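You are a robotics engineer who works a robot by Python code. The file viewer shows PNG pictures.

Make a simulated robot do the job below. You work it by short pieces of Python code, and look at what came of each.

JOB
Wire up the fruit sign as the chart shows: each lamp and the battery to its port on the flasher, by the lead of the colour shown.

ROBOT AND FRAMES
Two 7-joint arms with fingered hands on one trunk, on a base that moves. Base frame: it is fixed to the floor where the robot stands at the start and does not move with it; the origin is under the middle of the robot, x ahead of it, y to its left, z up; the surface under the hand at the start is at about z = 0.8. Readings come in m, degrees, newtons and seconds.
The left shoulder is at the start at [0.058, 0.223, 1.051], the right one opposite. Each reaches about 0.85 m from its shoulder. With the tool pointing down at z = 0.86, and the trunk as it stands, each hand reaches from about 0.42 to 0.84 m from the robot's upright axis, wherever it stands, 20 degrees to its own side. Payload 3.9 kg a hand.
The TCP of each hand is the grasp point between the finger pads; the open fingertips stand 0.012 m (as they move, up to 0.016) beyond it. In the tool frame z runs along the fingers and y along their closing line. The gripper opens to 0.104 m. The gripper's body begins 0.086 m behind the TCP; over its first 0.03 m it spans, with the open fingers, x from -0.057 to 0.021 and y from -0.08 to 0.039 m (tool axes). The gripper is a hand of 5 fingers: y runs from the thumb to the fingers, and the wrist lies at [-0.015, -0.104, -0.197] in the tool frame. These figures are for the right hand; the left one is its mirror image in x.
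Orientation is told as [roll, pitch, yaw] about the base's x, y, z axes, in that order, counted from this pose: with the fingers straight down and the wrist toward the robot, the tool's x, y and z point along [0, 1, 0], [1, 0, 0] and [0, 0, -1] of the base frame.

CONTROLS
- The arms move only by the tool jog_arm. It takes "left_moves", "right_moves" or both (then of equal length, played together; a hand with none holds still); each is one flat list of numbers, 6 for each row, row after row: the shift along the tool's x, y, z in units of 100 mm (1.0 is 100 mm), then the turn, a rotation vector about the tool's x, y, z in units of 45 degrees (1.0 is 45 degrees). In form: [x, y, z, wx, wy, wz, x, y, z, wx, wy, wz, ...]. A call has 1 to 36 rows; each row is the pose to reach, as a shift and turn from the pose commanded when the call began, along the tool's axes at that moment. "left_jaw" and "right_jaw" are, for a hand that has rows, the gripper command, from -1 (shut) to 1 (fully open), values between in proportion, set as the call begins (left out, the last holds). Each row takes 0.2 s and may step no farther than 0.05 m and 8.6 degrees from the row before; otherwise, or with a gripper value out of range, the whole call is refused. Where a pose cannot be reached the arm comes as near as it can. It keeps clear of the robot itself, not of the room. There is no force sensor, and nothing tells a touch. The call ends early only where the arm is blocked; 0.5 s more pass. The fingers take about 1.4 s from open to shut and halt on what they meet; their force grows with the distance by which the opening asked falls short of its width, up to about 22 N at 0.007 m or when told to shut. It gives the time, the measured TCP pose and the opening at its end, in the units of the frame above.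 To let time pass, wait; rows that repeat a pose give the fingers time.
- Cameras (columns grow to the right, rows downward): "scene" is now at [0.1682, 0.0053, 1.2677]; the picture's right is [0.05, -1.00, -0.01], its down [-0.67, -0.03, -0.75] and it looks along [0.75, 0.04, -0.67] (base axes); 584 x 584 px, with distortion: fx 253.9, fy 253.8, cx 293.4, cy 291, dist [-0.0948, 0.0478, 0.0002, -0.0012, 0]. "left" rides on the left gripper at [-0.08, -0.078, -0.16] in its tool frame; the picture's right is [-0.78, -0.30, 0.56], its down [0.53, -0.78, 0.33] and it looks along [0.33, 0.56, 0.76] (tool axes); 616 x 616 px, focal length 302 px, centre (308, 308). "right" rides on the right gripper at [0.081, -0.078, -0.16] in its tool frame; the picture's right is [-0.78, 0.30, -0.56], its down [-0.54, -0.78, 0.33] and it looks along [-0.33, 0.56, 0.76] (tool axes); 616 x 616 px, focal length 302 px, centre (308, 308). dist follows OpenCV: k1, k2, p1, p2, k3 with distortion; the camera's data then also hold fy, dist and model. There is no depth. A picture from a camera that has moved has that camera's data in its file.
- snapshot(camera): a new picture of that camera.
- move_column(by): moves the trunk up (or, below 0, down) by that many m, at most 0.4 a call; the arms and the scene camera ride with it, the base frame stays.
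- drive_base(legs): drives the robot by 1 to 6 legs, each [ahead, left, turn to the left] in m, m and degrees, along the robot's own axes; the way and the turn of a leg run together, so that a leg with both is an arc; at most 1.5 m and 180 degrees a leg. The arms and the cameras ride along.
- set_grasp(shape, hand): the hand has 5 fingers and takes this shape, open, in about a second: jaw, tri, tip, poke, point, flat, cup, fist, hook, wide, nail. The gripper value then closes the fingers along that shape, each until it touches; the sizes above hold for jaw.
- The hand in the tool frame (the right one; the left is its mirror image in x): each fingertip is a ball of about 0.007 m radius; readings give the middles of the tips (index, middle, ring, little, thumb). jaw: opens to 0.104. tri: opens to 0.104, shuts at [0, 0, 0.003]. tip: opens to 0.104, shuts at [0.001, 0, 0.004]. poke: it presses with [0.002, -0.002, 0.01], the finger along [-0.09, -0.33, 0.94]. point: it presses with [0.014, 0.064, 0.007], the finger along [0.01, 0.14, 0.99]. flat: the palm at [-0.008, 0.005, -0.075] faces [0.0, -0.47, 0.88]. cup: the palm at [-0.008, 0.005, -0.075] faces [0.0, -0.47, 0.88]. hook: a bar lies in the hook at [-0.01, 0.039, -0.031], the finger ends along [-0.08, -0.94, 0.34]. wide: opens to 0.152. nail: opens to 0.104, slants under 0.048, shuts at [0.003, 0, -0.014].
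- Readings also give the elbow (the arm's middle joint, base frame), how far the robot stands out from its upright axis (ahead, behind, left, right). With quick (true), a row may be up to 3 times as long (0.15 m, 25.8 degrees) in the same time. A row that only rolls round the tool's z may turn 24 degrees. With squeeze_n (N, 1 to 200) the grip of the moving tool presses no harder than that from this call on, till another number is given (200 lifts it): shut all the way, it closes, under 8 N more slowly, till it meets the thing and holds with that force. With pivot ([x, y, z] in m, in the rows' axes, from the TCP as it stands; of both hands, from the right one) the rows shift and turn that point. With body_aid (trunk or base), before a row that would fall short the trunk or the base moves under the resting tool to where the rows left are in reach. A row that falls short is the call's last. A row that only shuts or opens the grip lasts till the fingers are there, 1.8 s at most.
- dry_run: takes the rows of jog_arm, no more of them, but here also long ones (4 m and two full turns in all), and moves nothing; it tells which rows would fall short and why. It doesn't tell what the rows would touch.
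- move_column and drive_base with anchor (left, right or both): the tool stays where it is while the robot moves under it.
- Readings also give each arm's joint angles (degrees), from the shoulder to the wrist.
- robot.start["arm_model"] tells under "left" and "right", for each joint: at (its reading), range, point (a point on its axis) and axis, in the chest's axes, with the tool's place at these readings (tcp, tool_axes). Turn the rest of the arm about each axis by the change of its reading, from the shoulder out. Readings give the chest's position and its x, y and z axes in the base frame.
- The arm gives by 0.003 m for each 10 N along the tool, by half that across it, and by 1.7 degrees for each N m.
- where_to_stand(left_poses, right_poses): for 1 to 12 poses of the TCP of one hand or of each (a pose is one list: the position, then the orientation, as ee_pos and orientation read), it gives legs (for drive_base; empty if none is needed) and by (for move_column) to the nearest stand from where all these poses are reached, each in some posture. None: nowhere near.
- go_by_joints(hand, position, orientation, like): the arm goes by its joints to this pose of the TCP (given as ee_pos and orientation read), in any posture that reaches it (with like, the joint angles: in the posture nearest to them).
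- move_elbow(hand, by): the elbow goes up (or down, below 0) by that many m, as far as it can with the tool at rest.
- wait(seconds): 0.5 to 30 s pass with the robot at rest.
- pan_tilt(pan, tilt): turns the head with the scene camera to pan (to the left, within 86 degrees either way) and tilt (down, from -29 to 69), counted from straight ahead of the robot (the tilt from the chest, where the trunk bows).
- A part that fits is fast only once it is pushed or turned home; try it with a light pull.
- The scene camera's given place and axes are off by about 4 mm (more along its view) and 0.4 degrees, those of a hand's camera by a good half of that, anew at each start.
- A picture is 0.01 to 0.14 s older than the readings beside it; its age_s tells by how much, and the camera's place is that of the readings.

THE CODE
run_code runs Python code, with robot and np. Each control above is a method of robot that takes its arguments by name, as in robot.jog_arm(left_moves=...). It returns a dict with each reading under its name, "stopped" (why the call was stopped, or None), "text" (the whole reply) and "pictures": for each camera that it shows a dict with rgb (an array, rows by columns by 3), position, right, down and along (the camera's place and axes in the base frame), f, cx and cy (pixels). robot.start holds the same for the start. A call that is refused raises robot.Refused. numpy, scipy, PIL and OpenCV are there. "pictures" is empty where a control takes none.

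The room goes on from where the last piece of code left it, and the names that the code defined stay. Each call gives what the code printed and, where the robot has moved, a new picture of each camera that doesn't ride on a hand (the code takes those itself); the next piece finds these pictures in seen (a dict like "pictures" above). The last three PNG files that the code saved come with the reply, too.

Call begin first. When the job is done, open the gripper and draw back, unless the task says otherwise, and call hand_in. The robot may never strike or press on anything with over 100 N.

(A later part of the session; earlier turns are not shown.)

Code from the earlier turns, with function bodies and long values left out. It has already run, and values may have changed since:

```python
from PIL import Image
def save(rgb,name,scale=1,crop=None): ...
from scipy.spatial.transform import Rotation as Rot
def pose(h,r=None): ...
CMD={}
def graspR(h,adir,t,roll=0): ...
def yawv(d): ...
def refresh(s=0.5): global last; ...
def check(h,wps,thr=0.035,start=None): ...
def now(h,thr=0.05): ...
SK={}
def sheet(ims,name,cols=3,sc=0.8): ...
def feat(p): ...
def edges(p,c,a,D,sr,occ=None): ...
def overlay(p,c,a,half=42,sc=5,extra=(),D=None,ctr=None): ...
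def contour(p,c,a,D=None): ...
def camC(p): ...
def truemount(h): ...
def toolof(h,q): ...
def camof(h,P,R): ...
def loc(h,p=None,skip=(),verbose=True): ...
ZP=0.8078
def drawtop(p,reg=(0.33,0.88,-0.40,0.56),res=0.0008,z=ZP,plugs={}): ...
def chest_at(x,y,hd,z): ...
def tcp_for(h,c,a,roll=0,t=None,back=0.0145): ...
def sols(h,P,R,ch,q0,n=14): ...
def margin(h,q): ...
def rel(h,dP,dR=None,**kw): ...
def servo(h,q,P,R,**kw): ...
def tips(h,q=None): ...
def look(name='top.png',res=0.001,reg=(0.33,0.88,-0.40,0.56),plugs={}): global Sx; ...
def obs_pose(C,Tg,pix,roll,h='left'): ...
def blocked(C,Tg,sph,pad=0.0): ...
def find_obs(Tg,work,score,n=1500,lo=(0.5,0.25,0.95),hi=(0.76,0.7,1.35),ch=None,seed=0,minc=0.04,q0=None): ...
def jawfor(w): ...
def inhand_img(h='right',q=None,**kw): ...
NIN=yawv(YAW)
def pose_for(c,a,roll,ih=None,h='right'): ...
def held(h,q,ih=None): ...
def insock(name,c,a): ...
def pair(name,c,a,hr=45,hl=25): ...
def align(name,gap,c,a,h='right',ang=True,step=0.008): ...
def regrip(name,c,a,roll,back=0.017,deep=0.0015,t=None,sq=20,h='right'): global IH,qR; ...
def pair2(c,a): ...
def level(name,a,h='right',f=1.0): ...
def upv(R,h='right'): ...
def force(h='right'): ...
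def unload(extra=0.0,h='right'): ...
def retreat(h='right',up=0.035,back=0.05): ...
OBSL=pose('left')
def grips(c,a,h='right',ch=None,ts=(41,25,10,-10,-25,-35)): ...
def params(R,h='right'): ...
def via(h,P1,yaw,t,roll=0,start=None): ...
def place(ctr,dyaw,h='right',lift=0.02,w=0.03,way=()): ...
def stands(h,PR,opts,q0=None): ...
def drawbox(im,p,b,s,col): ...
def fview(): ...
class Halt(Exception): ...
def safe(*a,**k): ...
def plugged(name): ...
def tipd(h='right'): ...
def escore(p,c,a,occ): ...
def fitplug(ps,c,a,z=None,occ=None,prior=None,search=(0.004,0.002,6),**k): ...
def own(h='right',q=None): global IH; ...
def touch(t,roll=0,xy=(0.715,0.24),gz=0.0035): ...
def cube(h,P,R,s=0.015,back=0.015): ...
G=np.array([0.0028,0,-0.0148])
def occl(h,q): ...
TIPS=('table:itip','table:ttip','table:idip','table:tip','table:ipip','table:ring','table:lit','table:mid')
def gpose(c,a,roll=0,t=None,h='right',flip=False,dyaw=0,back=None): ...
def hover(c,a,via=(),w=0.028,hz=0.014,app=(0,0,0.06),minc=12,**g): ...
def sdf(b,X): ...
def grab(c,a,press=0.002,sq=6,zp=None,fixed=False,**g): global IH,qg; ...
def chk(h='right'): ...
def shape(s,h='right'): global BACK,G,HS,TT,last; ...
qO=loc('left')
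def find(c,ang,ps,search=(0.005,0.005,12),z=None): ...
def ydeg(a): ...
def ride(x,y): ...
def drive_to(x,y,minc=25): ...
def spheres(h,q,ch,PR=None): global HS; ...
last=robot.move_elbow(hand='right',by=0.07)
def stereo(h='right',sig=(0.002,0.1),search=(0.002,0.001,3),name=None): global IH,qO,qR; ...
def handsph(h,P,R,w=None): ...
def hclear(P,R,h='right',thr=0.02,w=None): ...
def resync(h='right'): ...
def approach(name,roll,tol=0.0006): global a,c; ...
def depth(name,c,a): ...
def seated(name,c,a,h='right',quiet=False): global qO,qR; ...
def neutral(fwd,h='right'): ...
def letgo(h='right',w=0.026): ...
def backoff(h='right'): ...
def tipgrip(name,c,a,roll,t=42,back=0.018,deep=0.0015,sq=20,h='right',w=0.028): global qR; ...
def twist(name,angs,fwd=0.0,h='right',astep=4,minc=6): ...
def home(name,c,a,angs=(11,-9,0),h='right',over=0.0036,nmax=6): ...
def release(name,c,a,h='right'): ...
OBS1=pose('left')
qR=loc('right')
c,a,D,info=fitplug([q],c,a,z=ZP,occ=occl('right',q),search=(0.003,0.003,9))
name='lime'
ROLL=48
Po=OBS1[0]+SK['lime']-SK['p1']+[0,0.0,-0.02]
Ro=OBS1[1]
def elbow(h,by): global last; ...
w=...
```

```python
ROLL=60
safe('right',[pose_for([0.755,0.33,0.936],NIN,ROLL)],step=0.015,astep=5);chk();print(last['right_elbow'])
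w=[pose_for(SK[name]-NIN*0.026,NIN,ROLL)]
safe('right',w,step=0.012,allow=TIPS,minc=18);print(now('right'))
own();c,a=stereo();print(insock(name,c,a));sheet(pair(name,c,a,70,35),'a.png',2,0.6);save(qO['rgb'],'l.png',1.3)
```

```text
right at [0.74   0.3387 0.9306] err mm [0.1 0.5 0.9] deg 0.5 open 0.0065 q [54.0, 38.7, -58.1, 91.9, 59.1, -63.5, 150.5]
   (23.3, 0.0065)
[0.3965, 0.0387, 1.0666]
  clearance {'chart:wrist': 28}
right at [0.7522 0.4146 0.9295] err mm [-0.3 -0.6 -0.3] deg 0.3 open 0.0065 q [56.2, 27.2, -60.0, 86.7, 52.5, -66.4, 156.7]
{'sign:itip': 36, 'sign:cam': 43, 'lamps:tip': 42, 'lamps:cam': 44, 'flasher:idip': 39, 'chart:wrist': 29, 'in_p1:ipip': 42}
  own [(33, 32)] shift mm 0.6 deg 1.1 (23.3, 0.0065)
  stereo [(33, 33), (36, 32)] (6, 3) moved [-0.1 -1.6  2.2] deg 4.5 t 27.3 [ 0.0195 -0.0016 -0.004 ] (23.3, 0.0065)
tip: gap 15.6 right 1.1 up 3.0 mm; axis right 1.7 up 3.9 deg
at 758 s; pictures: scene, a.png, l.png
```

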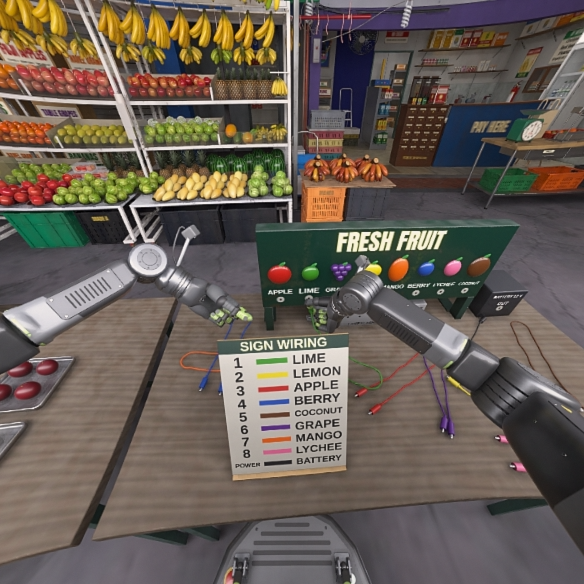

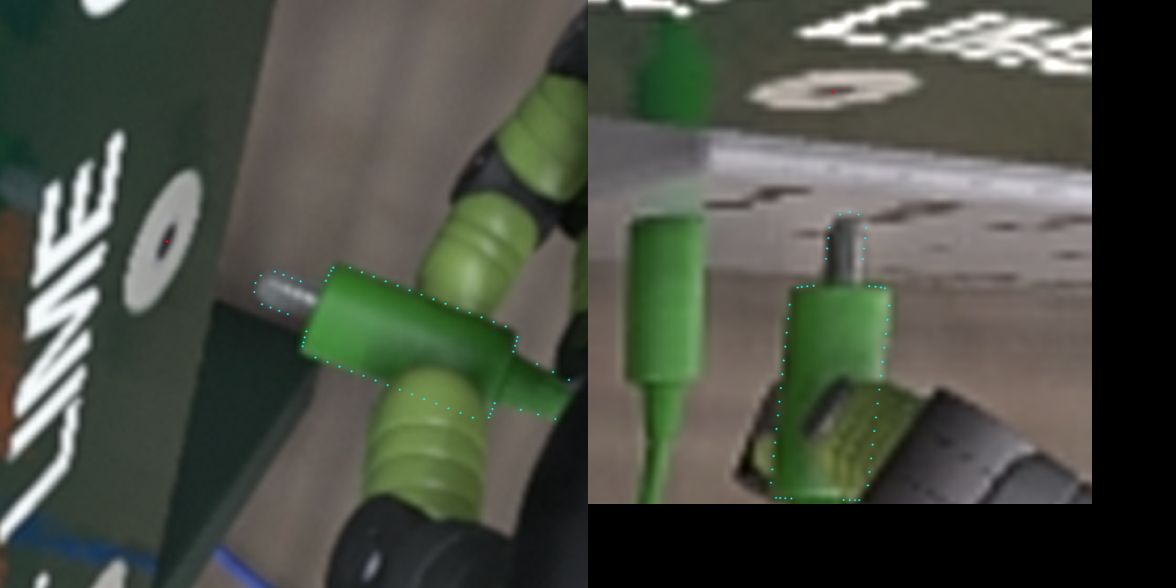

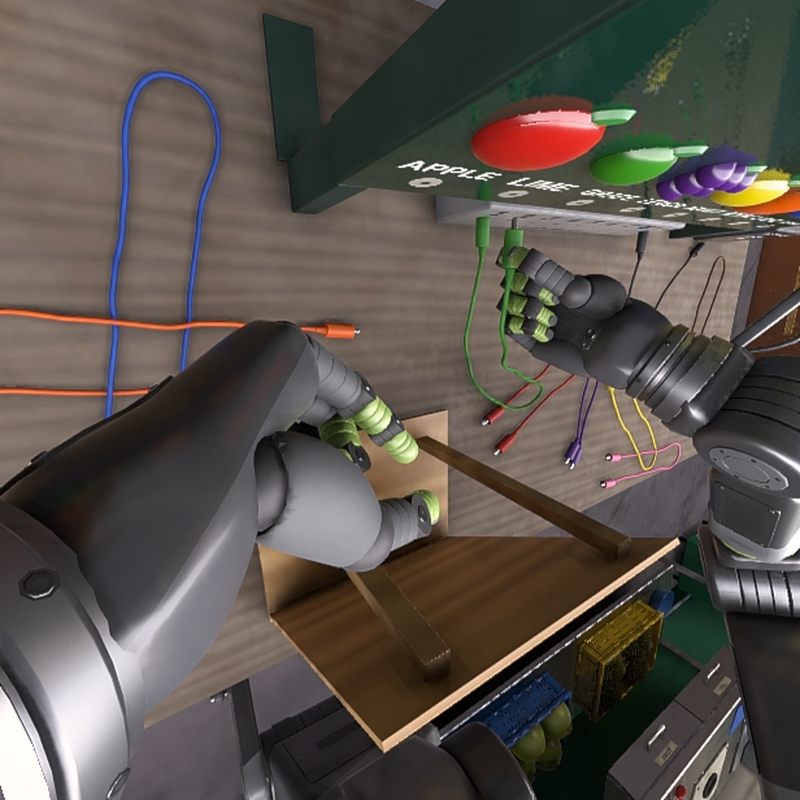

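```python
print(hclear(*pose_for(SK[name]-NIN*0.004,NIN,ROLL),thr=0.03))
ok=approach(name,ROLL);print(ok,now('right'),hclear(*toolof('right',qR)))
sheet(pair(name,c,a),'a.png',2,0.8)
```

```text
{'sign:cam': 9, 'lamps:tmcp': 21, 'lamps:cam': 22, 'flasher:idip': 24, 'flasher:ipip': 25}
  stereo [(33, 33), (37, 31)] (5, 2) moved [ 0.1  0.1 -0.1] deg 0.2 t 27.4 [ 0.0195 -0.0015 -0.0038] (23.3, 0.0065)
   tip: gap 6.8 right 0.8 up -0.1 mm; axis right 0.2 up -0.1 deg
  stereo [(33, 32), (38, 34)] (1, 2) moved [-0.1 -0.2  0.4] deg 1.0 t 28.3 [ 0.0196 -0.0017 -0.0042] (23.3, 0.0065)
   tip: gap 3.9 right 0.3 up -0.6 mm; axis right -0.5 up -0.8 deg
  stereo [(33, 33), (37, 35)] (1, 2) moved [ 0.1  0.3 -0.4] deg 0.5 t 27.8 [ 0.0195 -0.0015 -0.0038] (23.3, 0.0065)
   tip: gap 2.7 right -0.3 up 0.7 mm; axis right -0.1 up -0.3 deg
  stereo [(33, 32), (37, 35)] (1, 2) moved [-0. -0. -0.] deg 0.1 t 27.9 [ 0.0195 -0.0015 -0.0038] (23.3, 0.0065)
   tip: gap 2.8 right -0.3 up 0.5 mm; axis right -0.2 up -0.4 deg
True {'sign:itip': 24, 'sign:cam': 17, 'lamps:tmcp': 29, 'lamps:cam': 23, 'flasher:idip': 28, 'in_p1:ipip': 39} {'sign:cam': 19}
at 763 s; pictures: scene, a.png
```

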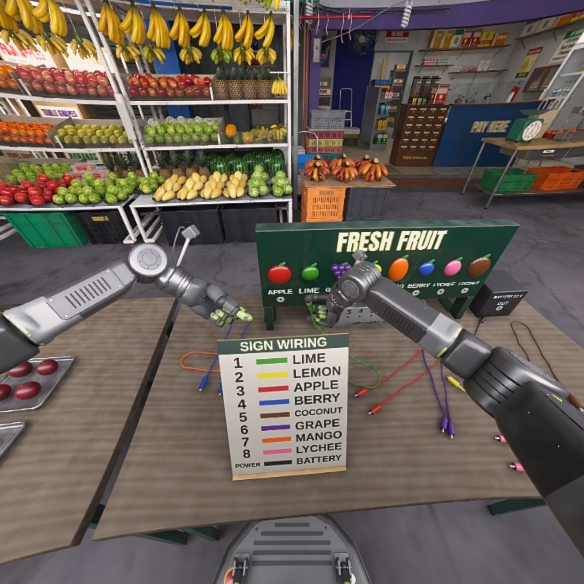

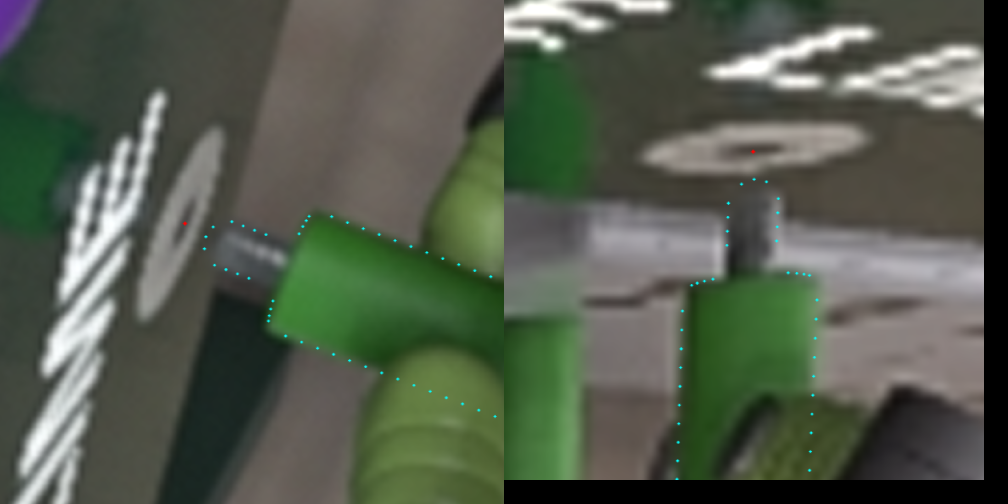

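```python
gap=-depth(name,c,a)
resync();rel('right',NIN*(gap+0.003),step=0.002,quiet=True);refresh(.5)
c,a=stereo(search=None,name=name);print(insock(name,c,a),force())
ims=pair2(c,a)
twist(name,[7,-7,0],0.004);refresh(.5)
c,a=seated(name,c,a);print(hclear(*toolof('right',qR)))
sheet(ims+pair2(c,a),'a.png',2,0.8)
```

```text
stereo [(33, 30), (35, 28)] (1, 2) moved [-0.4  0.3  0.8] deg 2.6 t 28.9 [ 0.0192 -0.0023 -0.0041] (23.8, 0.0066)
tip: gap -2.3 right -0.1 up -0.1 mm; axis right -2.2 up 1.0 deg cmd-actual mm: fwd 0.2 up 0.1 side -1.8 | N fwd 2 up 1 side -12
   depth 4.6 axis r -0.8 u 1.6 [(33, 33), (36, 33)] grip back 18.5 above 1.0 (22.8, 0.0067) cmd-actual mm: fwd 1.0 up -0.1 side -1.3 
{'sign:cam': 11}
at 768 s; pictures: scene, a.png
```

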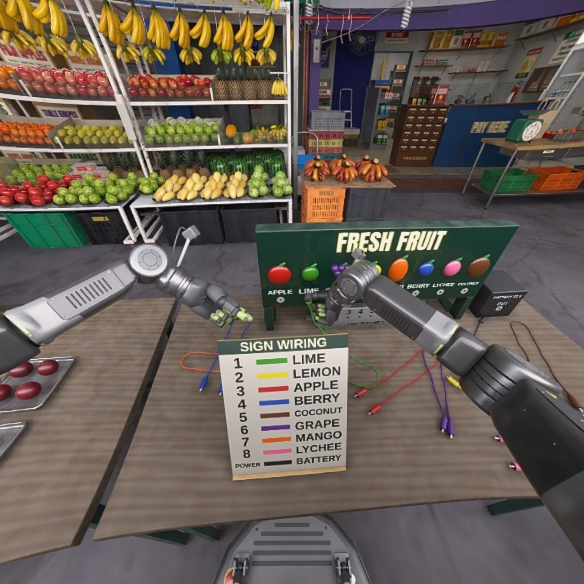

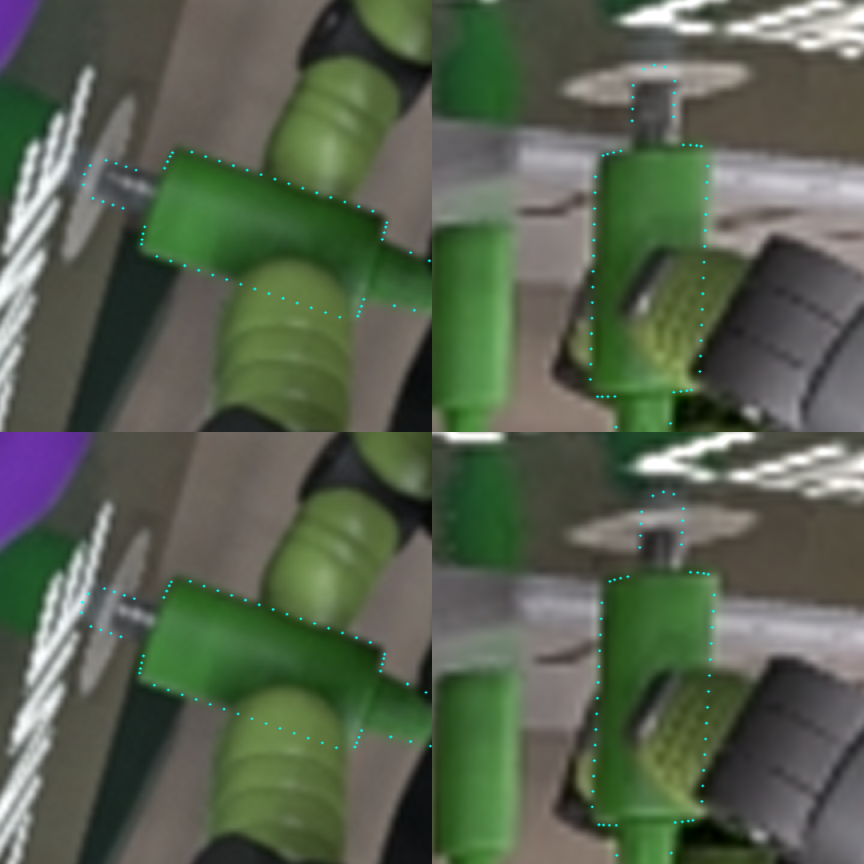

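```python
twist(name,[9,-7,0],0.0025);refresh(.5)
c,a=seated(name,c,a);print(hclear(*toolof('right',qR)))
sheet(pair2(c,a),'a.png',2,0.8)
```

```text
depth 6.3 axis r -1.3 u 2.5 [(32, 27), (36, 24)] grip back 17.5 above 0.8 (22.8, 0.0068) cmd-actual mm: fwd 0.9 up 0.2 side -1.7 
{'sign:cam': 7, 'lamps:tmcp': 20}
at 771 s; pictures: scene, a.png
```

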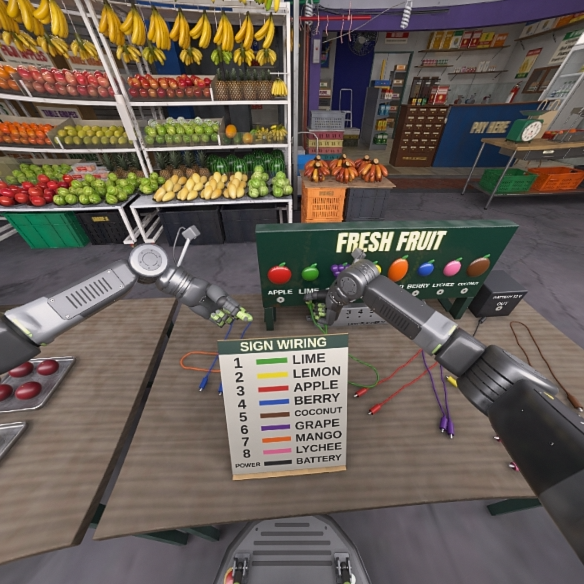

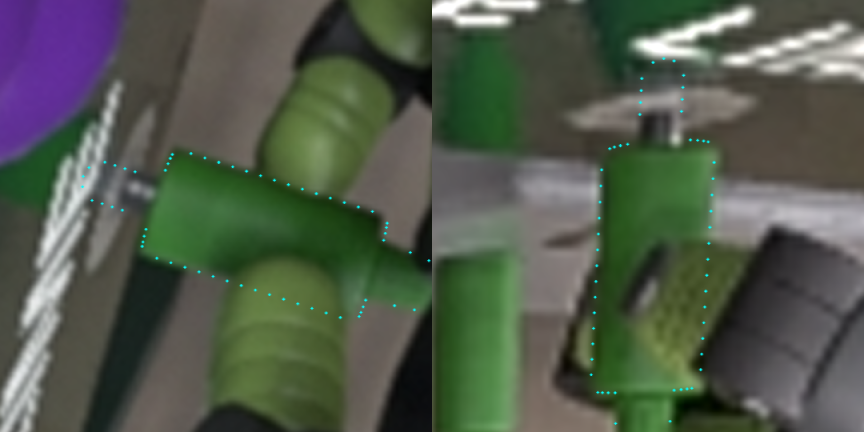

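```python
letgo()
U=upv(CMD['right'][1]);P,R=CMD['right']
print(check('right',[(P+U*0.025-NIN*0.012,R),(P+U*0.035-NIN*0.04+[0,0,0.035],R)]))
backoff();print(now('right'))
c,a=seated(name,c,a)
shape('tip');print(now('right'))
for roll in (55,60,70):
  for t in (38,42):
    R=graspR('right',NIN,t,roll);U=upv(R);P=c-a*0.018-R@G
    print(roll,t,check('right',[(P+U*0.03-NIN*0.02,R),(P,R),(P+NIN*0.005,R)]))
```

```text
({'sign:itip': 18, 'sign:cam': 10, 'lamps:tip': 21, 'lamps:cam': 28, 'flasher:idip': 25}, np.float64(0.0002), array([ 60.,  32., -57.,  91.,  61., -75., 154.]))
{'sign:cam': 43, 'lamps:tip': 41}
   depth 5.9 axis r -1.7 u 2.9 [(47, 42), (49, 46)] grip back 55.5 above 53.1 (42.3, 0.0267) cmd-actual mm: fwd -0.7 up -0.3 side 0.1 
{'sign:itip': 45, 'sign:cam': 43, 'lamps:ttip': 37}
55 38 ({'sign:itip': 9, 'lamps:tmcp': 27, 'flasher:itip': 28, 'chart:fore': 27}, np.float64(0.0001), array([ 60.,  24., -63.,  84.,  46., -71., 166.]))
55 42 ({'sign:itip': 9, 'lamps:tip': 29, 'flasher:itip': 28, 'chart:fore': 14}, np.float64(0.0002), array([ 58.,  24., -62.,  86.,  40., -72., 171.]))
60 38 ({'sign:itip': 9, 'lamps:tip': 27, 'flasher:idip': 27, 'chart:wrist': 31}, np.float64(0.0001), array([ 58.,  25., -60.,  84.,  48., -68., 165.]))
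60 42 ({'sign:itip': 9, 'lamps:tip': 28, 'flasher:idip': 27, 'chart:wrist': 18}, np.float64(0.0001), array([ 57.,  25., -61.,  86.,  43., -68., 171.]))
70 38 ({'sign:itip': 9, 'lamps:tip': 27, 'flasher:idip': 24}, np.float64(0.0001), array([ 54.,  27., -56.,  84.,  54., -61., 162.]))
70 42 ({'sign:itip': 9, 'lamps:tip': 28, 'flasher:idip': 24, 'chart:wrist': 27}, np.float64(0.0001), array([ 53.,  27., -56.,  86.,  49., -60., 169.]))
at 776 s; pictures: scene
```

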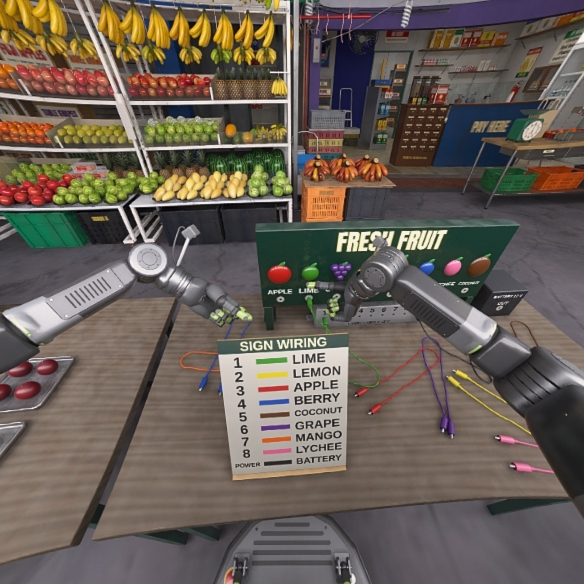

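```python
rel('right',[0,0,0],jaw=jawfor(0.028),quiet=True)
c,a=tipgrip(name,c,a,65,t=38);ims=pair2(c,a)
c,a=home(name,c,a,angs=(13,-4,0));ims+=pair2(c,a)
sheet(ims,'a.png',2,0.8);print(now('right'))
```

```text
at full depth {'sign:itip': 10, 'sign:ttip': 11} open {}
  clearance {'sign:itip': 14, 'lamps:tip': 27, 'flasher:itip': 31}
   depth 5.8 axis r -1.9 u 3.1 [(39, 37), (50, 46)] grip back 18.8 above 14.1 (43.2, 0.0299) cmd-actual mm: fwd 1.1 up 0.2 side 0.7 
  regrip err [-0.4  0.9 -0.8] [0.6 0.4 0. ]
   depth 5.7 axis r -1.8 u 6.0 [(37, 33), (36, 36)] grip back 19.0 above 0.1 (21.7, 0.014) cmd-actual mm: fwd 0.8 up -0.7 side -0.5 
   depth 5.9 axis r 0.4 u 3.3 [(34, 32), (39, 38)] grip back 17.8 above 0.5 (22.2, 0.0107) cmd-actual mm: fwd 3.7 up -1.5 side -0.4 
   depth 8.0 axis r 1.3 u 2.5 [(35, 35), (39, 36)] grip back 18.1 above 0.9 (23.6, 0.0105) cmd-actual mm: fwd 3.7 up -1.0 side -0.6 
   depth 10.1 axis r -0.3 u 1.2 [(35, 33), (39, 35)] grip back 17.6 above 1.3 (23.6, 0.0102) cmd-actual mm: fwd 3.2 up -1.5 side -0.6 
   depth 10.3 axis r -0.1 u 0.1 [(34, 31), (39, 38)] grip back 17.4 above 1.7 (23.6, 0.0097) cmd-actual mm: fwd 3.5 up -1.9 side -0.4 
{'sign:ttip': 5, 'sign:cam': 11, 'lamps:tmcp': 17, 'lamps:palm2': 33, 'flasher:idip': 30}
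at 803 s; pictures: scene, a.png
```

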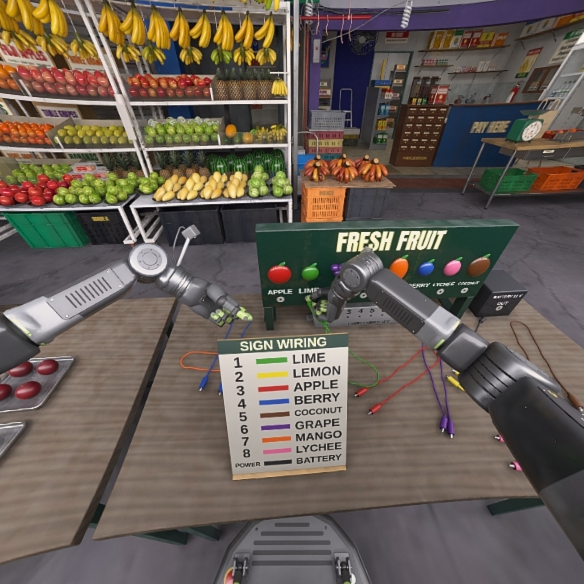

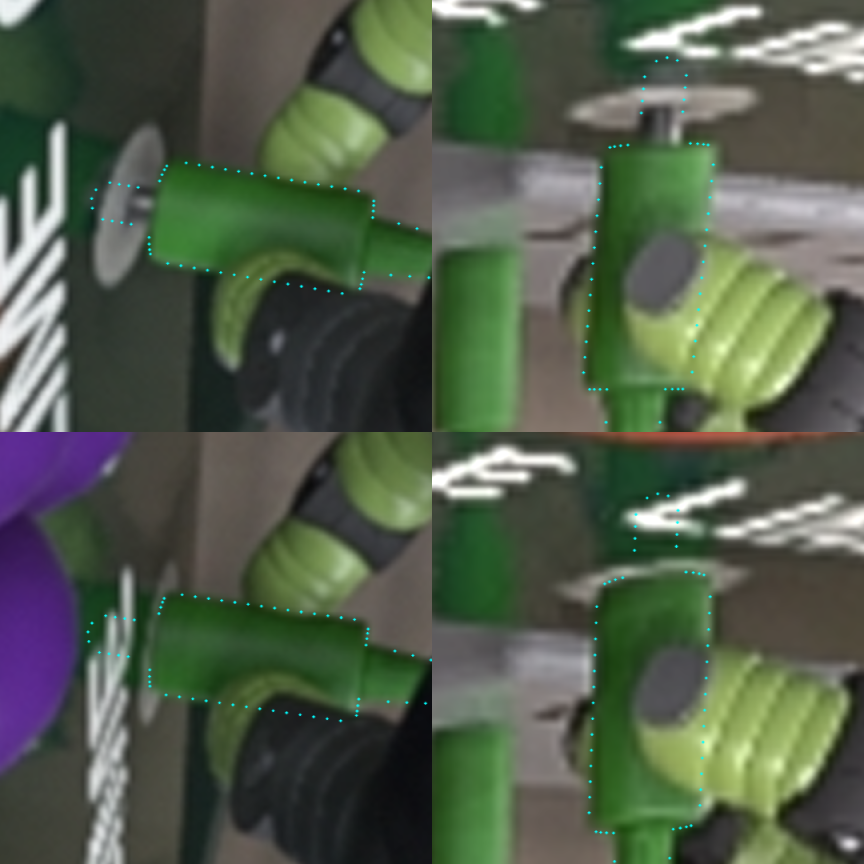

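```python
c,a=release(name,c,a);ims=pair2(c,a)
U=upv(CMD['right'][1]);P,R=CMD['right']
safe('right',[(P+U*0.02-NIN*0.012,R),(P+U*0.06-NIN*0.03+[0,-0.06,0.0],R)],fresh=False,step=0.012,minc=5)
c,a=seated(name,c,a);plugged(name)
ims+=pair2(c,a);sheet(ims,'a.png',2,0.8);save(qO['rgb'],'l.png',1.3)
```

```text
depth 10.2 axis r -0.1 u 0.1 [(40, 38), (48, 45)] grip back 18.4 above 18.0 (41.5, 0.0279) cmd-actual mm: fwd 1.4 up -0.8 side 0.1 
  clearance {'sign:ttip': 19, 'sign:cam': 24, 'lamps:tip': 22}
right at [0.747  0.2757 0.9781] err mm [-2.4 -2.2 -1. ] deg 0.3 open 0.0279 q [57.9, 42.0, -50.8, 88.7, 70.0, -76.3, 153.7]
   depth 10.2 axis r -0.9 u -0.4 [(46, 37), (50, 45)] grip back 56.2 above 128.3 (41.5, 0.0279) cmd-actual mm: fwd 2.8 up -1.0 side -1.7 
at 809 s; pictures: scene, a.png, l.png
```

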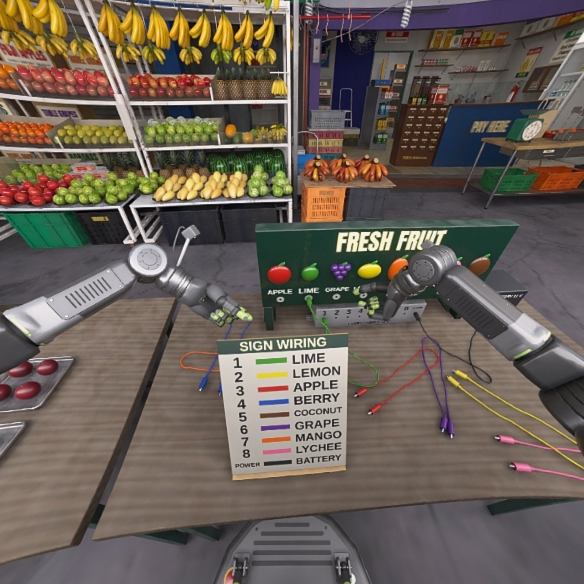

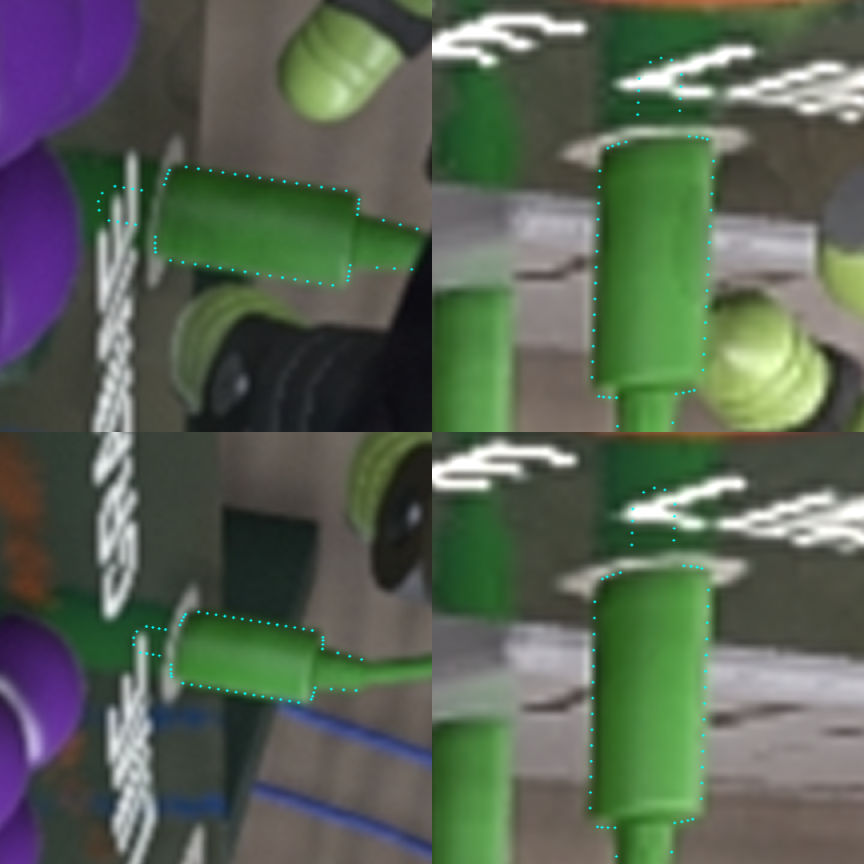

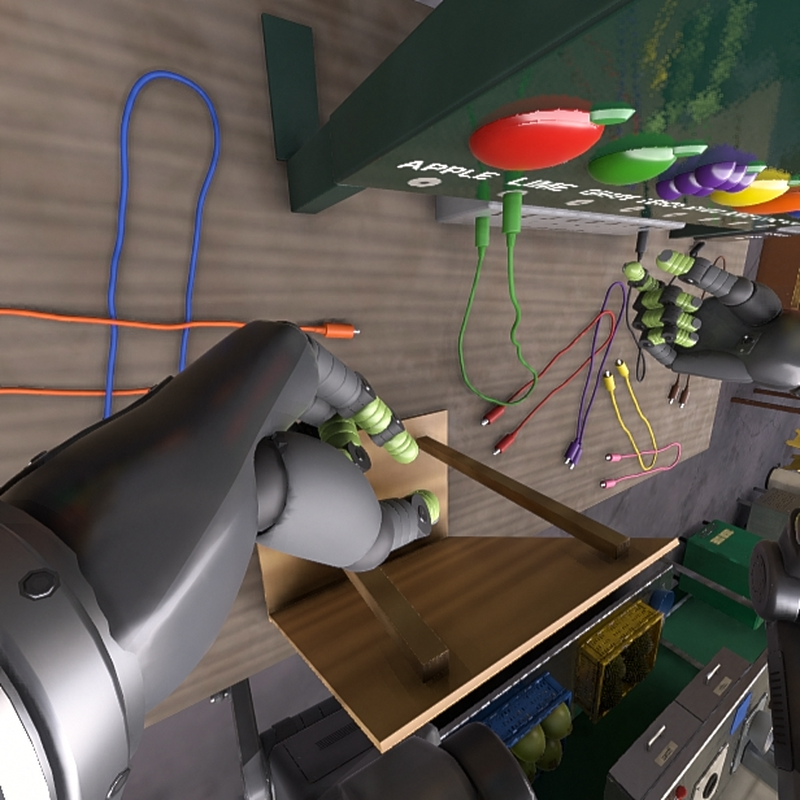

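```python
def level(name,a,h='right',f=1.0):
    P,R=toolof(h,qR)
    for ff in (f,f/2,f/4):
        dR=Rot.from_rotvec(Rot.align_vectors([NIN],[a])[0].as_rotvec()*ff).as_matrix();o=SK[name]+NIN*0.002
        P2=o+dR@(P-o);rem=max(0,0.0105-depth(name,c,a))
        hc=hclear(P2+NIN*rem,dR@R,h)
        if all(v>=9 for k,v in hc.items() if k.endswith(':cam') or k.endswith('palm2')):
            rel(h,P2-P,dR,step=0.002,astep=2,quiet=True);return
    print('   (no levelling: camera near)',hc)
def parkL(z=1.22):
    P,R=pose('left')
    if P[2]<z-0.03: safe('left',[(np.array([min(P[0],0.64),P[1]+0.03,(P[2]+z)/2]),R),(np.array([0.61,P[1]+0.03,z]),R)],minc=20)
parkL()
safe('right',via('right',[0.66,0.16,0.97],0,31,0),step=0.025)
shape('nail');BACK=0.0195;rel('right',[0,0,0],jaw=jawfor(0.028),quiet=True)
drive_to(0.16,0.15);look()
```

```text
left at [0.6136 0.5886 1.2196] err mm [ 3.6  1.5 -0.4] deg 0.1 open 0.0136 q [89.0, 49.9, -64.2, 86.7, 124.7, -84.5, 80.6]
right at [0.661  0.159  0.9709] err mm [ 1.  -1.   0.9] deg 0.2 open 0.0279 q [69.8, 48.2, -79.9, 113.0, 32.1, -111.0, 156.0]
base [0.1604, 0.1515, 0.1] None {} {}
at 820 s; pictures: scene, top.png
```

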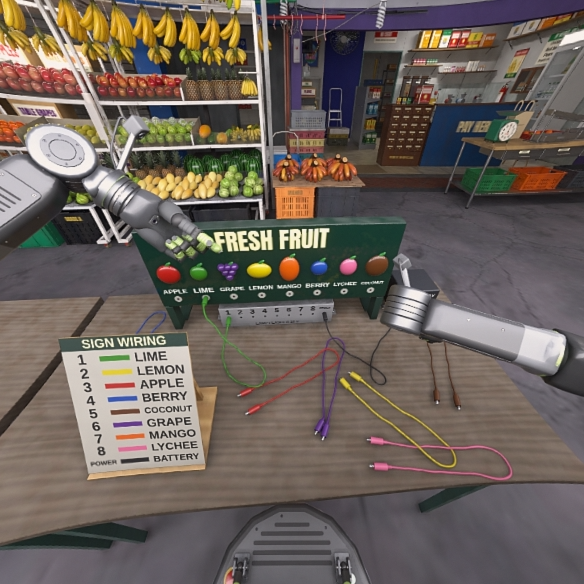

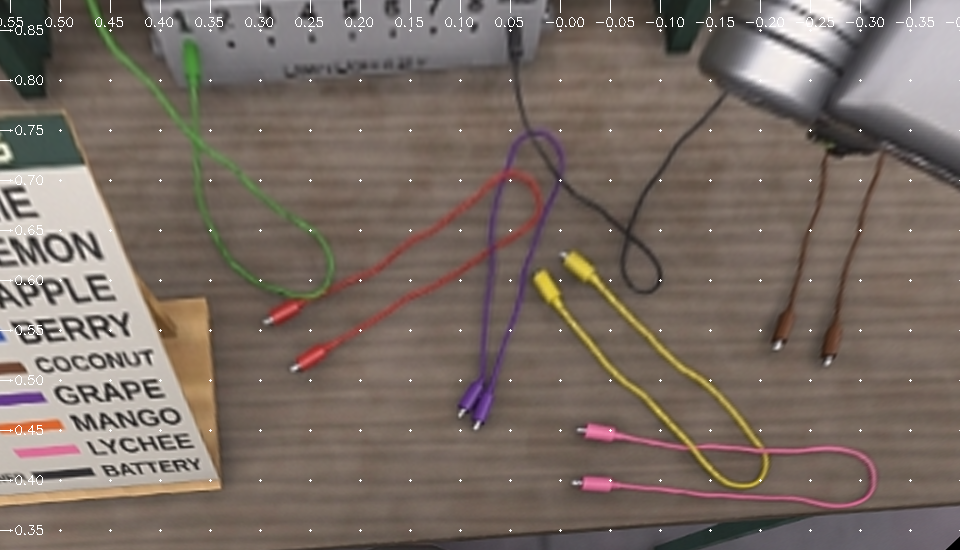

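```python
elbow('right',-0.08)
cc=np.array([0.733,-0.118,ZP]);aa=yawv(-28)
P,R=tcp_for('right',cc,aa,0,31,0)
print(check('right',[(P+[-0.02,0,0.06],R),(P,R)]))
safe('right',[(P+[-0.03,0,0.07],R),(P+[0,0,0.018],R)],allow=TIPS)
q=loc('right');Image.fromarray(drawtop(q,(0.60,0.88,-0.32,0.0),res=0.0004,z=0.803,plugs={'g':(cc,aa)})).save('t.png')
```

```text
elbow [0.3846, -0.2922, 1.1008] [59.4, 46.0, -66.7, 112.9, 24.6, -114.7, 148.4] None {}
({'table:itip': -2, 'table:palm': 16}, np.float64(0.0), array([  57.,   15.,  -75.,   52.,   21., -100.,  168.]))
  clearance {'table:itip': 16, 'table:palm': 34}
right at [ 0.7389 -0.1209  0.8103] err mm [ 1.3 -0.4 -1.4] deg 0.1 open 0.0287 q [59.2, 17.2, -76.9, 56.3, 24.1, -102.4, 168.4]
  loc right 1 of 1 [ 1.3 -1.1  0.1] [0.01 0.02 0.02]
at 823 s; pictures: scene, t.png
```

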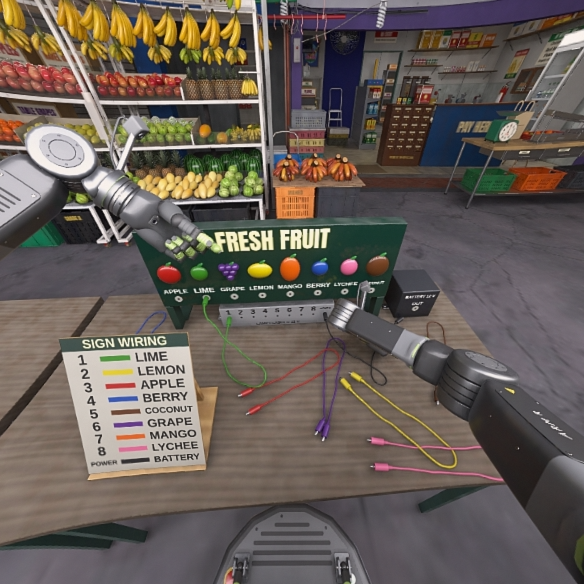

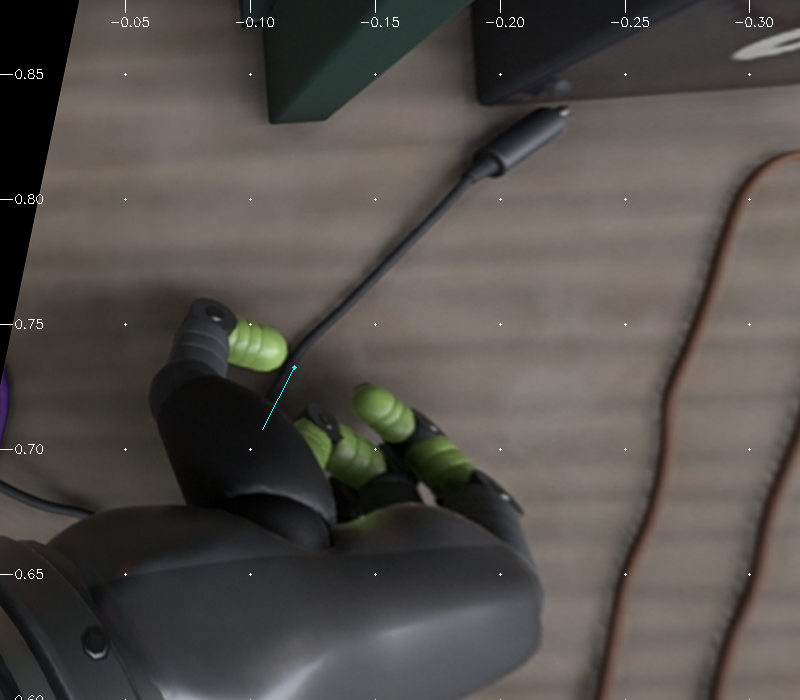

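```python
cc=np.array([0.733,-0.1155,ZP]);P,R=tcp_for('right',cc,aa,0,31,0)
servo('right',q,P+[0,0,0.003],R,step=0.006,quiet=True);q=loc('right',verbose=False)
servo('right',q,P+[0,0,-0.0003],R,step=0.003,jaw=jawfor(0.02),quiet=True)
rel('right',[0,0,0],jaw=-1,squeeze_n=6,quiet=True);refresh(1);print(tipd())
q=loc('right',verbose=False);ims=[overlay(q,cc,aa,55,4)]
rel('right',[-0.025,-0.015,0.0008],step=0.005,quiet=True);print(tipd())
q=loc('right',verbose=False);ims.append(overlay(q,cc+[-0.025,-0.015,0],aa,55,4));sheet(ims,'a.png',2,0.9)
Image.fromarray(drawtop(q,(0.60,0.88,-0.32,0.0),res=0.0005,z=0.803)).save('t.png')
```

```text
(13.7, 0.0)
(13.3, 0.0)
at 828 s; pictures: scene, a.png, t.png
```

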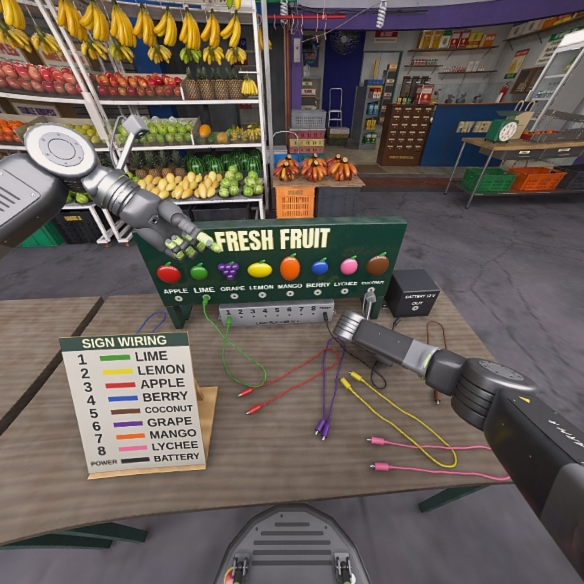

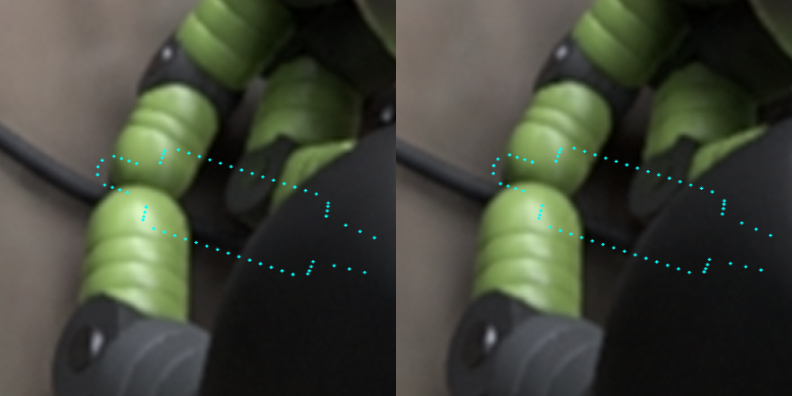

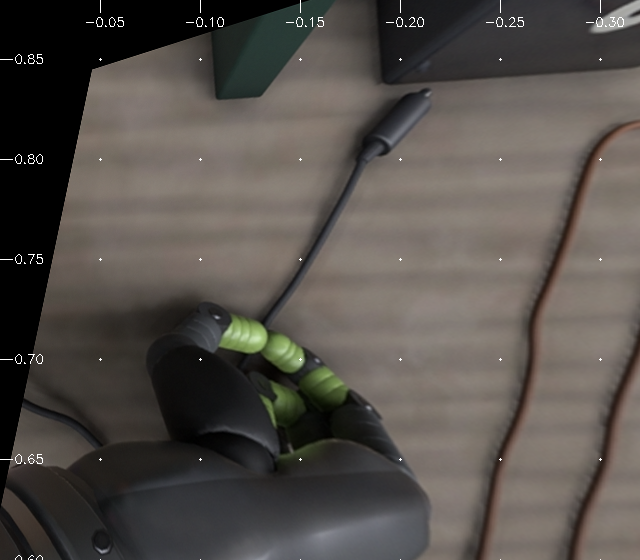

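```python
print(np.round((toolof('right',q)[0]-P)*1000,1))
rel('right',[0,0,-0.0022],quiet=True);print(tipd())
rel('right',[-0.035,-0.015,0.0],step=0.005,quiet=True);print(tipd())
q=loc('right',verbose=False);print(np.round((toolof('right',q)[0]-P)*1000,1))
Image.fromarray(drawtop(q,(0.60,0.88,-0.32,0.0),res=0.0005,z=0.803)).save('t.png')
```

```text
[-25.3 -14.9   1. ]
(13.3, 0.0)
(13.3, 0.0)
[-60.9 -28.4   0.8]
at 831 s; pictures: scene, t.png
```

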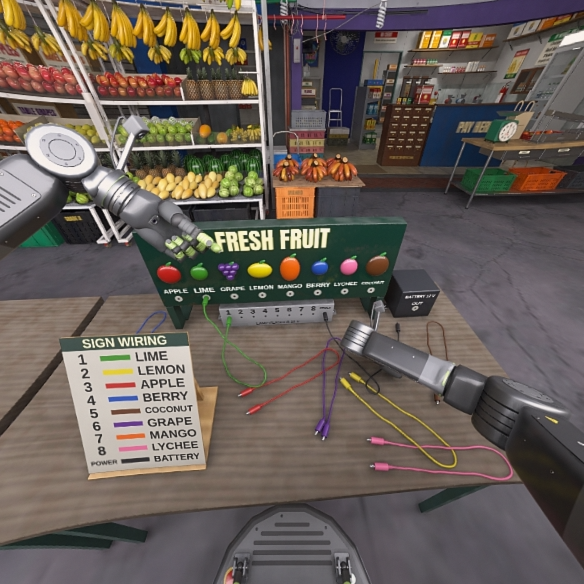

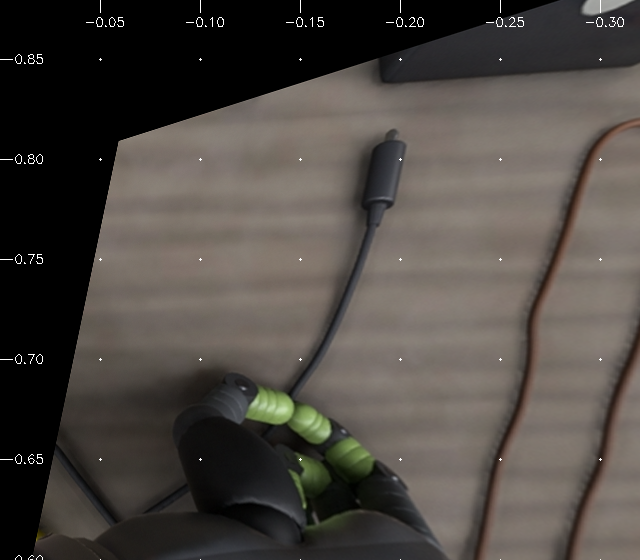

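```python
rel('right',[-0.03,-0.004,0.0],step=0.005,quiet=True)
rel('right',[0,0,0.003],quiet=True);rel('right',[0,0,0.04],jaw=jawfor(0.028),step=0.01,quiet=True);refresh(1)
q=loc('right',verbose=False)
Image.fromarray(drawtop(q,(0.60,0.88,-0.32,0.0),res=0.0005,z=ZP)).save('t.png')
```

```text
at 837 s; pictures: scene, t.png
```

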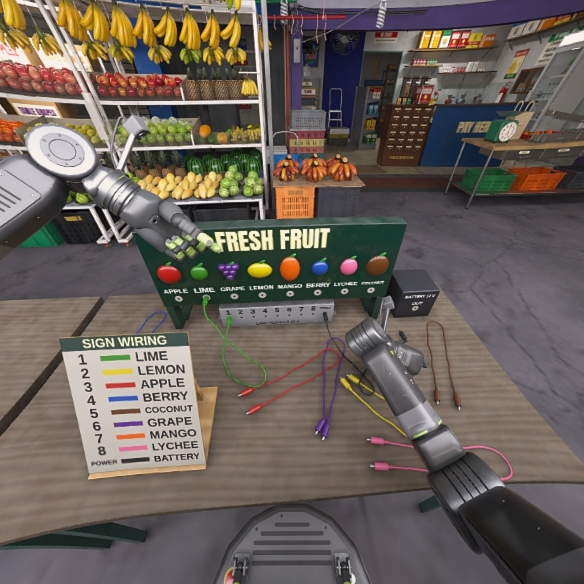

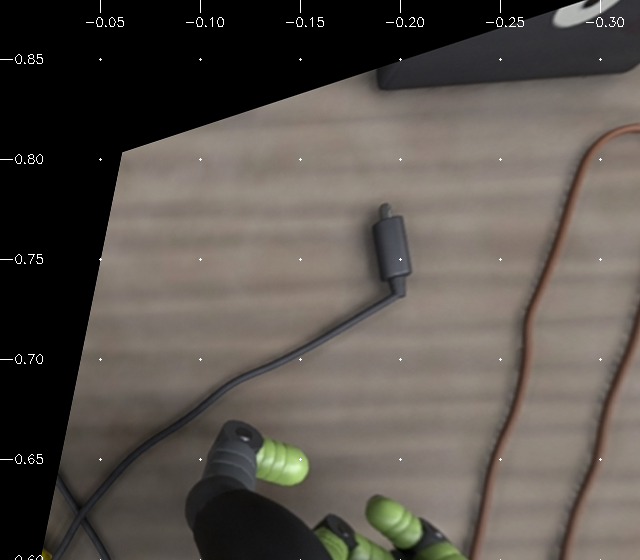

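```python
c,a=find([0.769,-0.1935],8,[q])
g=dict(t=31,dyaw=4)
hover(c,a,app=(-0.01,0,0.04),**g)
ims=grab(c,a,sq=14,press=0.0008,**g)
for i in range(2): rel('right',[0,0,0.008],step=0.008,quiet=True)
chk();ims.append(own())
sheet(ims,'a.png',4,0.6)
```

```text
found [ 0.7692 -0.1934  0.8078] yaw 9.6 [(48, 48)]
  clearance {'table:itip': 12, 'table:palm': 30}
right at [ 0.7524 -0.1951  0.806 ] err mm [-2.6  0.3 -1.7] deg 0.3 open 0.0284 q [28.1, 26.3, -26.6, 79.1, -7.6, -72.4, 110.3]
  plug [ 0.7682 -0.1925  0.8078] [0.9896 0.1437 0.    ] [(22, 19)] n 1
  plug [ 0.7681 -0.1923  0.8078] [ 0.9882  0.1533 -0.    ] [(20, 17)] n 1
  tool err before closing [ 1.3 -2.1 -0.7]
  tool err closed [ 1.  -1.5 -0.6] (23.3, 0.0113)
  plug [ 0.769  -0.1921  0.8078] [ 0.9739  0.2271 -0.0001] [(27, 23)] n 1
  in hand (array([ 0.02  , -0.0004, -0.0051]), array([ 0.8549, -0.0122,  0.5187]))
   (23.8, 0.0107)
  own [(29, 28)] shift mm 0.8 deg 1.6 (23.8, 0.0107)
at 845 s; pictures: scene, a.png
```

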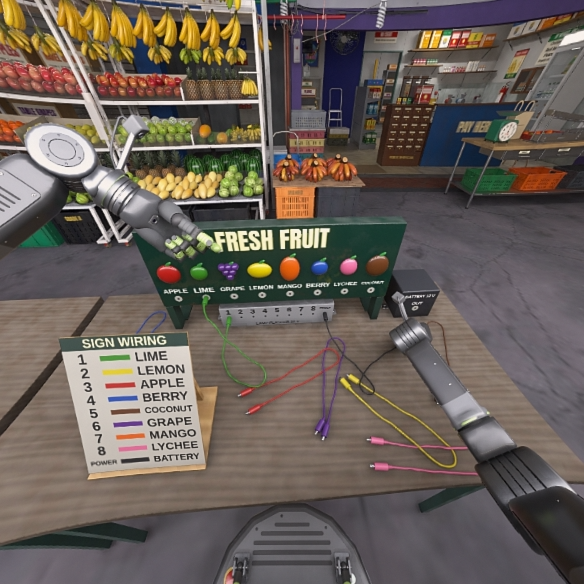

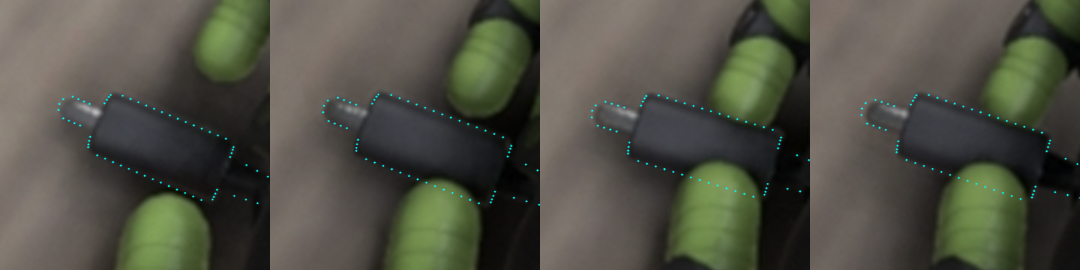

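```python
name='batt';ROLL=45
safe('right',[pose_for([0.77,-0.17,0.86],NIN,20)],step=0.015,astep=5,fresh=False,allow=TIPS)
print(camof('left',*OBS1)['position']-SK['p1'],camof('left',*OBSL)['position']-SK['p9'])
drive_to(0.17,0.05);chk()
for off in ([0,0,0],[-0.03,0,0],[-0.05,0,0]):
    Po=OBS1[0]+SK[name]-SK['p1']+off
    print(off,check('left',[(Po+[-0.03,0.05,0.15],OBS1[1]),(Po,OBS1[1])],0.05))
PR=pose_for(SK[name],NIN,ROLL);print(hclear(*PR),check('right',[PR]))
```

```text
clearance {'table:itip': 20}
right at [ 0.7548 -0.1674  0.8447] err mm [-0.3 -0.3 -1.5] deg 0.4 open 0.0107 q [32.1, 23.2, -17.5, 81.5, 7.0, -83.8, 111.2]
[-0.0826  0.246   0.2547] [-0.1897  0.2658  0.3483]
base [0.1692, 0.0507, 0.1] None {} {'table:idip': 39}
   (23.8, 0.0107)
[0, 0, 0] ({'sign:cam': 42, 'chart:fore': 21}, np.float64(0.0), array([ 71.,   7., -79.,  58., 107., -54.,  74.]))
[-0.03, 0, 0] ({'chart:fore': 15, 'strut:fore': 43}, np.float64(0.0), array([ 70.,  11., -81.,  68., 104., -51.,  81.]))
[-0.05, 0, 0] ({'chart:fore': 13, 'strut:fore': 37}, np.float64(0.0), array([ 70.,  14., -83.,  75., 101., -49.,  85.]))
{'table:idip': 16, 'table:ipip': 16, 'batt:itip': 11, 'batt:ttip': 13} ({'table:idip': 11, 'table:palm': 33, 'batt:itip': 11}, np.float64(0.0), array([ 44.,  18.,  -9.,  54.,  26., -73., 101.]))
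at 848 s; pictures: scene
```

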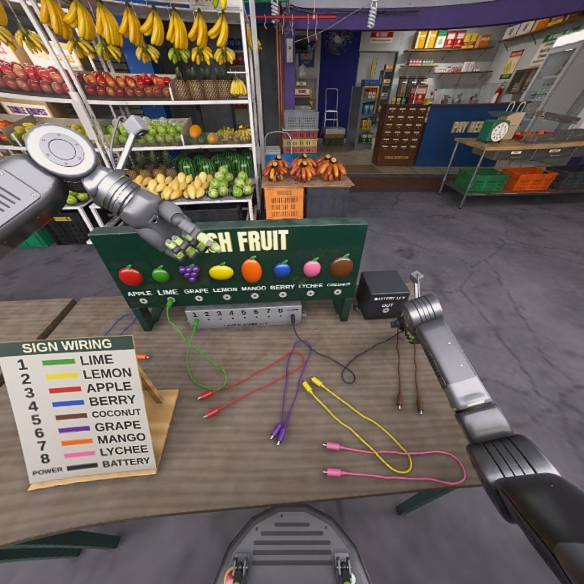

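```python
safe('right',[pose_for([0.77,-0.15,0.865],NIN,ROLL)],step=0.02,astep=5,allow=TIPS);chk()
drive_to(0.17,-0.05);chk()
Po=OBS1[0]+SK[name]-SK['p1']+[-0.01,0,0]
safe('left',[(Po+[-0.03,0.05,0.15],OBS1[1]),(Po,OBS1[1])],minc=30)
safe('right',[pose_for(SK[name]-NIN*0.035,NIN,ROLL)],step=0.012,allow=TIPS)
own();c,a=stereo();print(insock(name,c,a));sheet(pair(name,c,a,70,35),'a.png',2,0.6);save(qO['rgb'],'l.png',1.3)
```

```text
clearance {'table:idip': 30}
right at [ 0.7539 -0.1413  0.8528] err mm [-0.9  0.3 -1.3] deg 0.2 open 0.0107 q [30.1, 13.0, -11.3, 85.2, 19.1, -86.9, 116.6]
   (23.8, 0.0107)
base [0.1695, -0.0478, 0.1] None {} {'table:idip': 29}
   (23.8, 0.0107)
left at [ 0.6691 -0.1026  0.9565] err mm [ 1.1  0.6 -1. ] deg 0.1 open 0.0136 q [68.1, 23.8, -76.5, 72.6, 107.7, -56.8, 72.1]
  clearance {'table:idip': 11, 'table:palm': 33}
right at [ 0.7888 -0.2486  0.8361] err mm [-1.1 -0.2  0.8] deg 0.4 open 0.0102 q [35.1, 11.6, -11.5, 73.6, 18.9, -80.8, 113.6]
  own [(33, 29)] shift mm 0.5 deg 0.7 (24.1, 0.0102)
  stereo [(33, 32), (36, 30)] (1, 3) moved [ 0.2  0.7 -1.8] deg 1.0 t 31.1 [ 0.0194 -0.     -0.003 ] (24.1, 0.0102)
tip: gap 25.5 right -1.7 up -1.2 mm; axis right -0.1 up -1.1 deg
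at 856 s; pictures: scene, a.png, l.png
```

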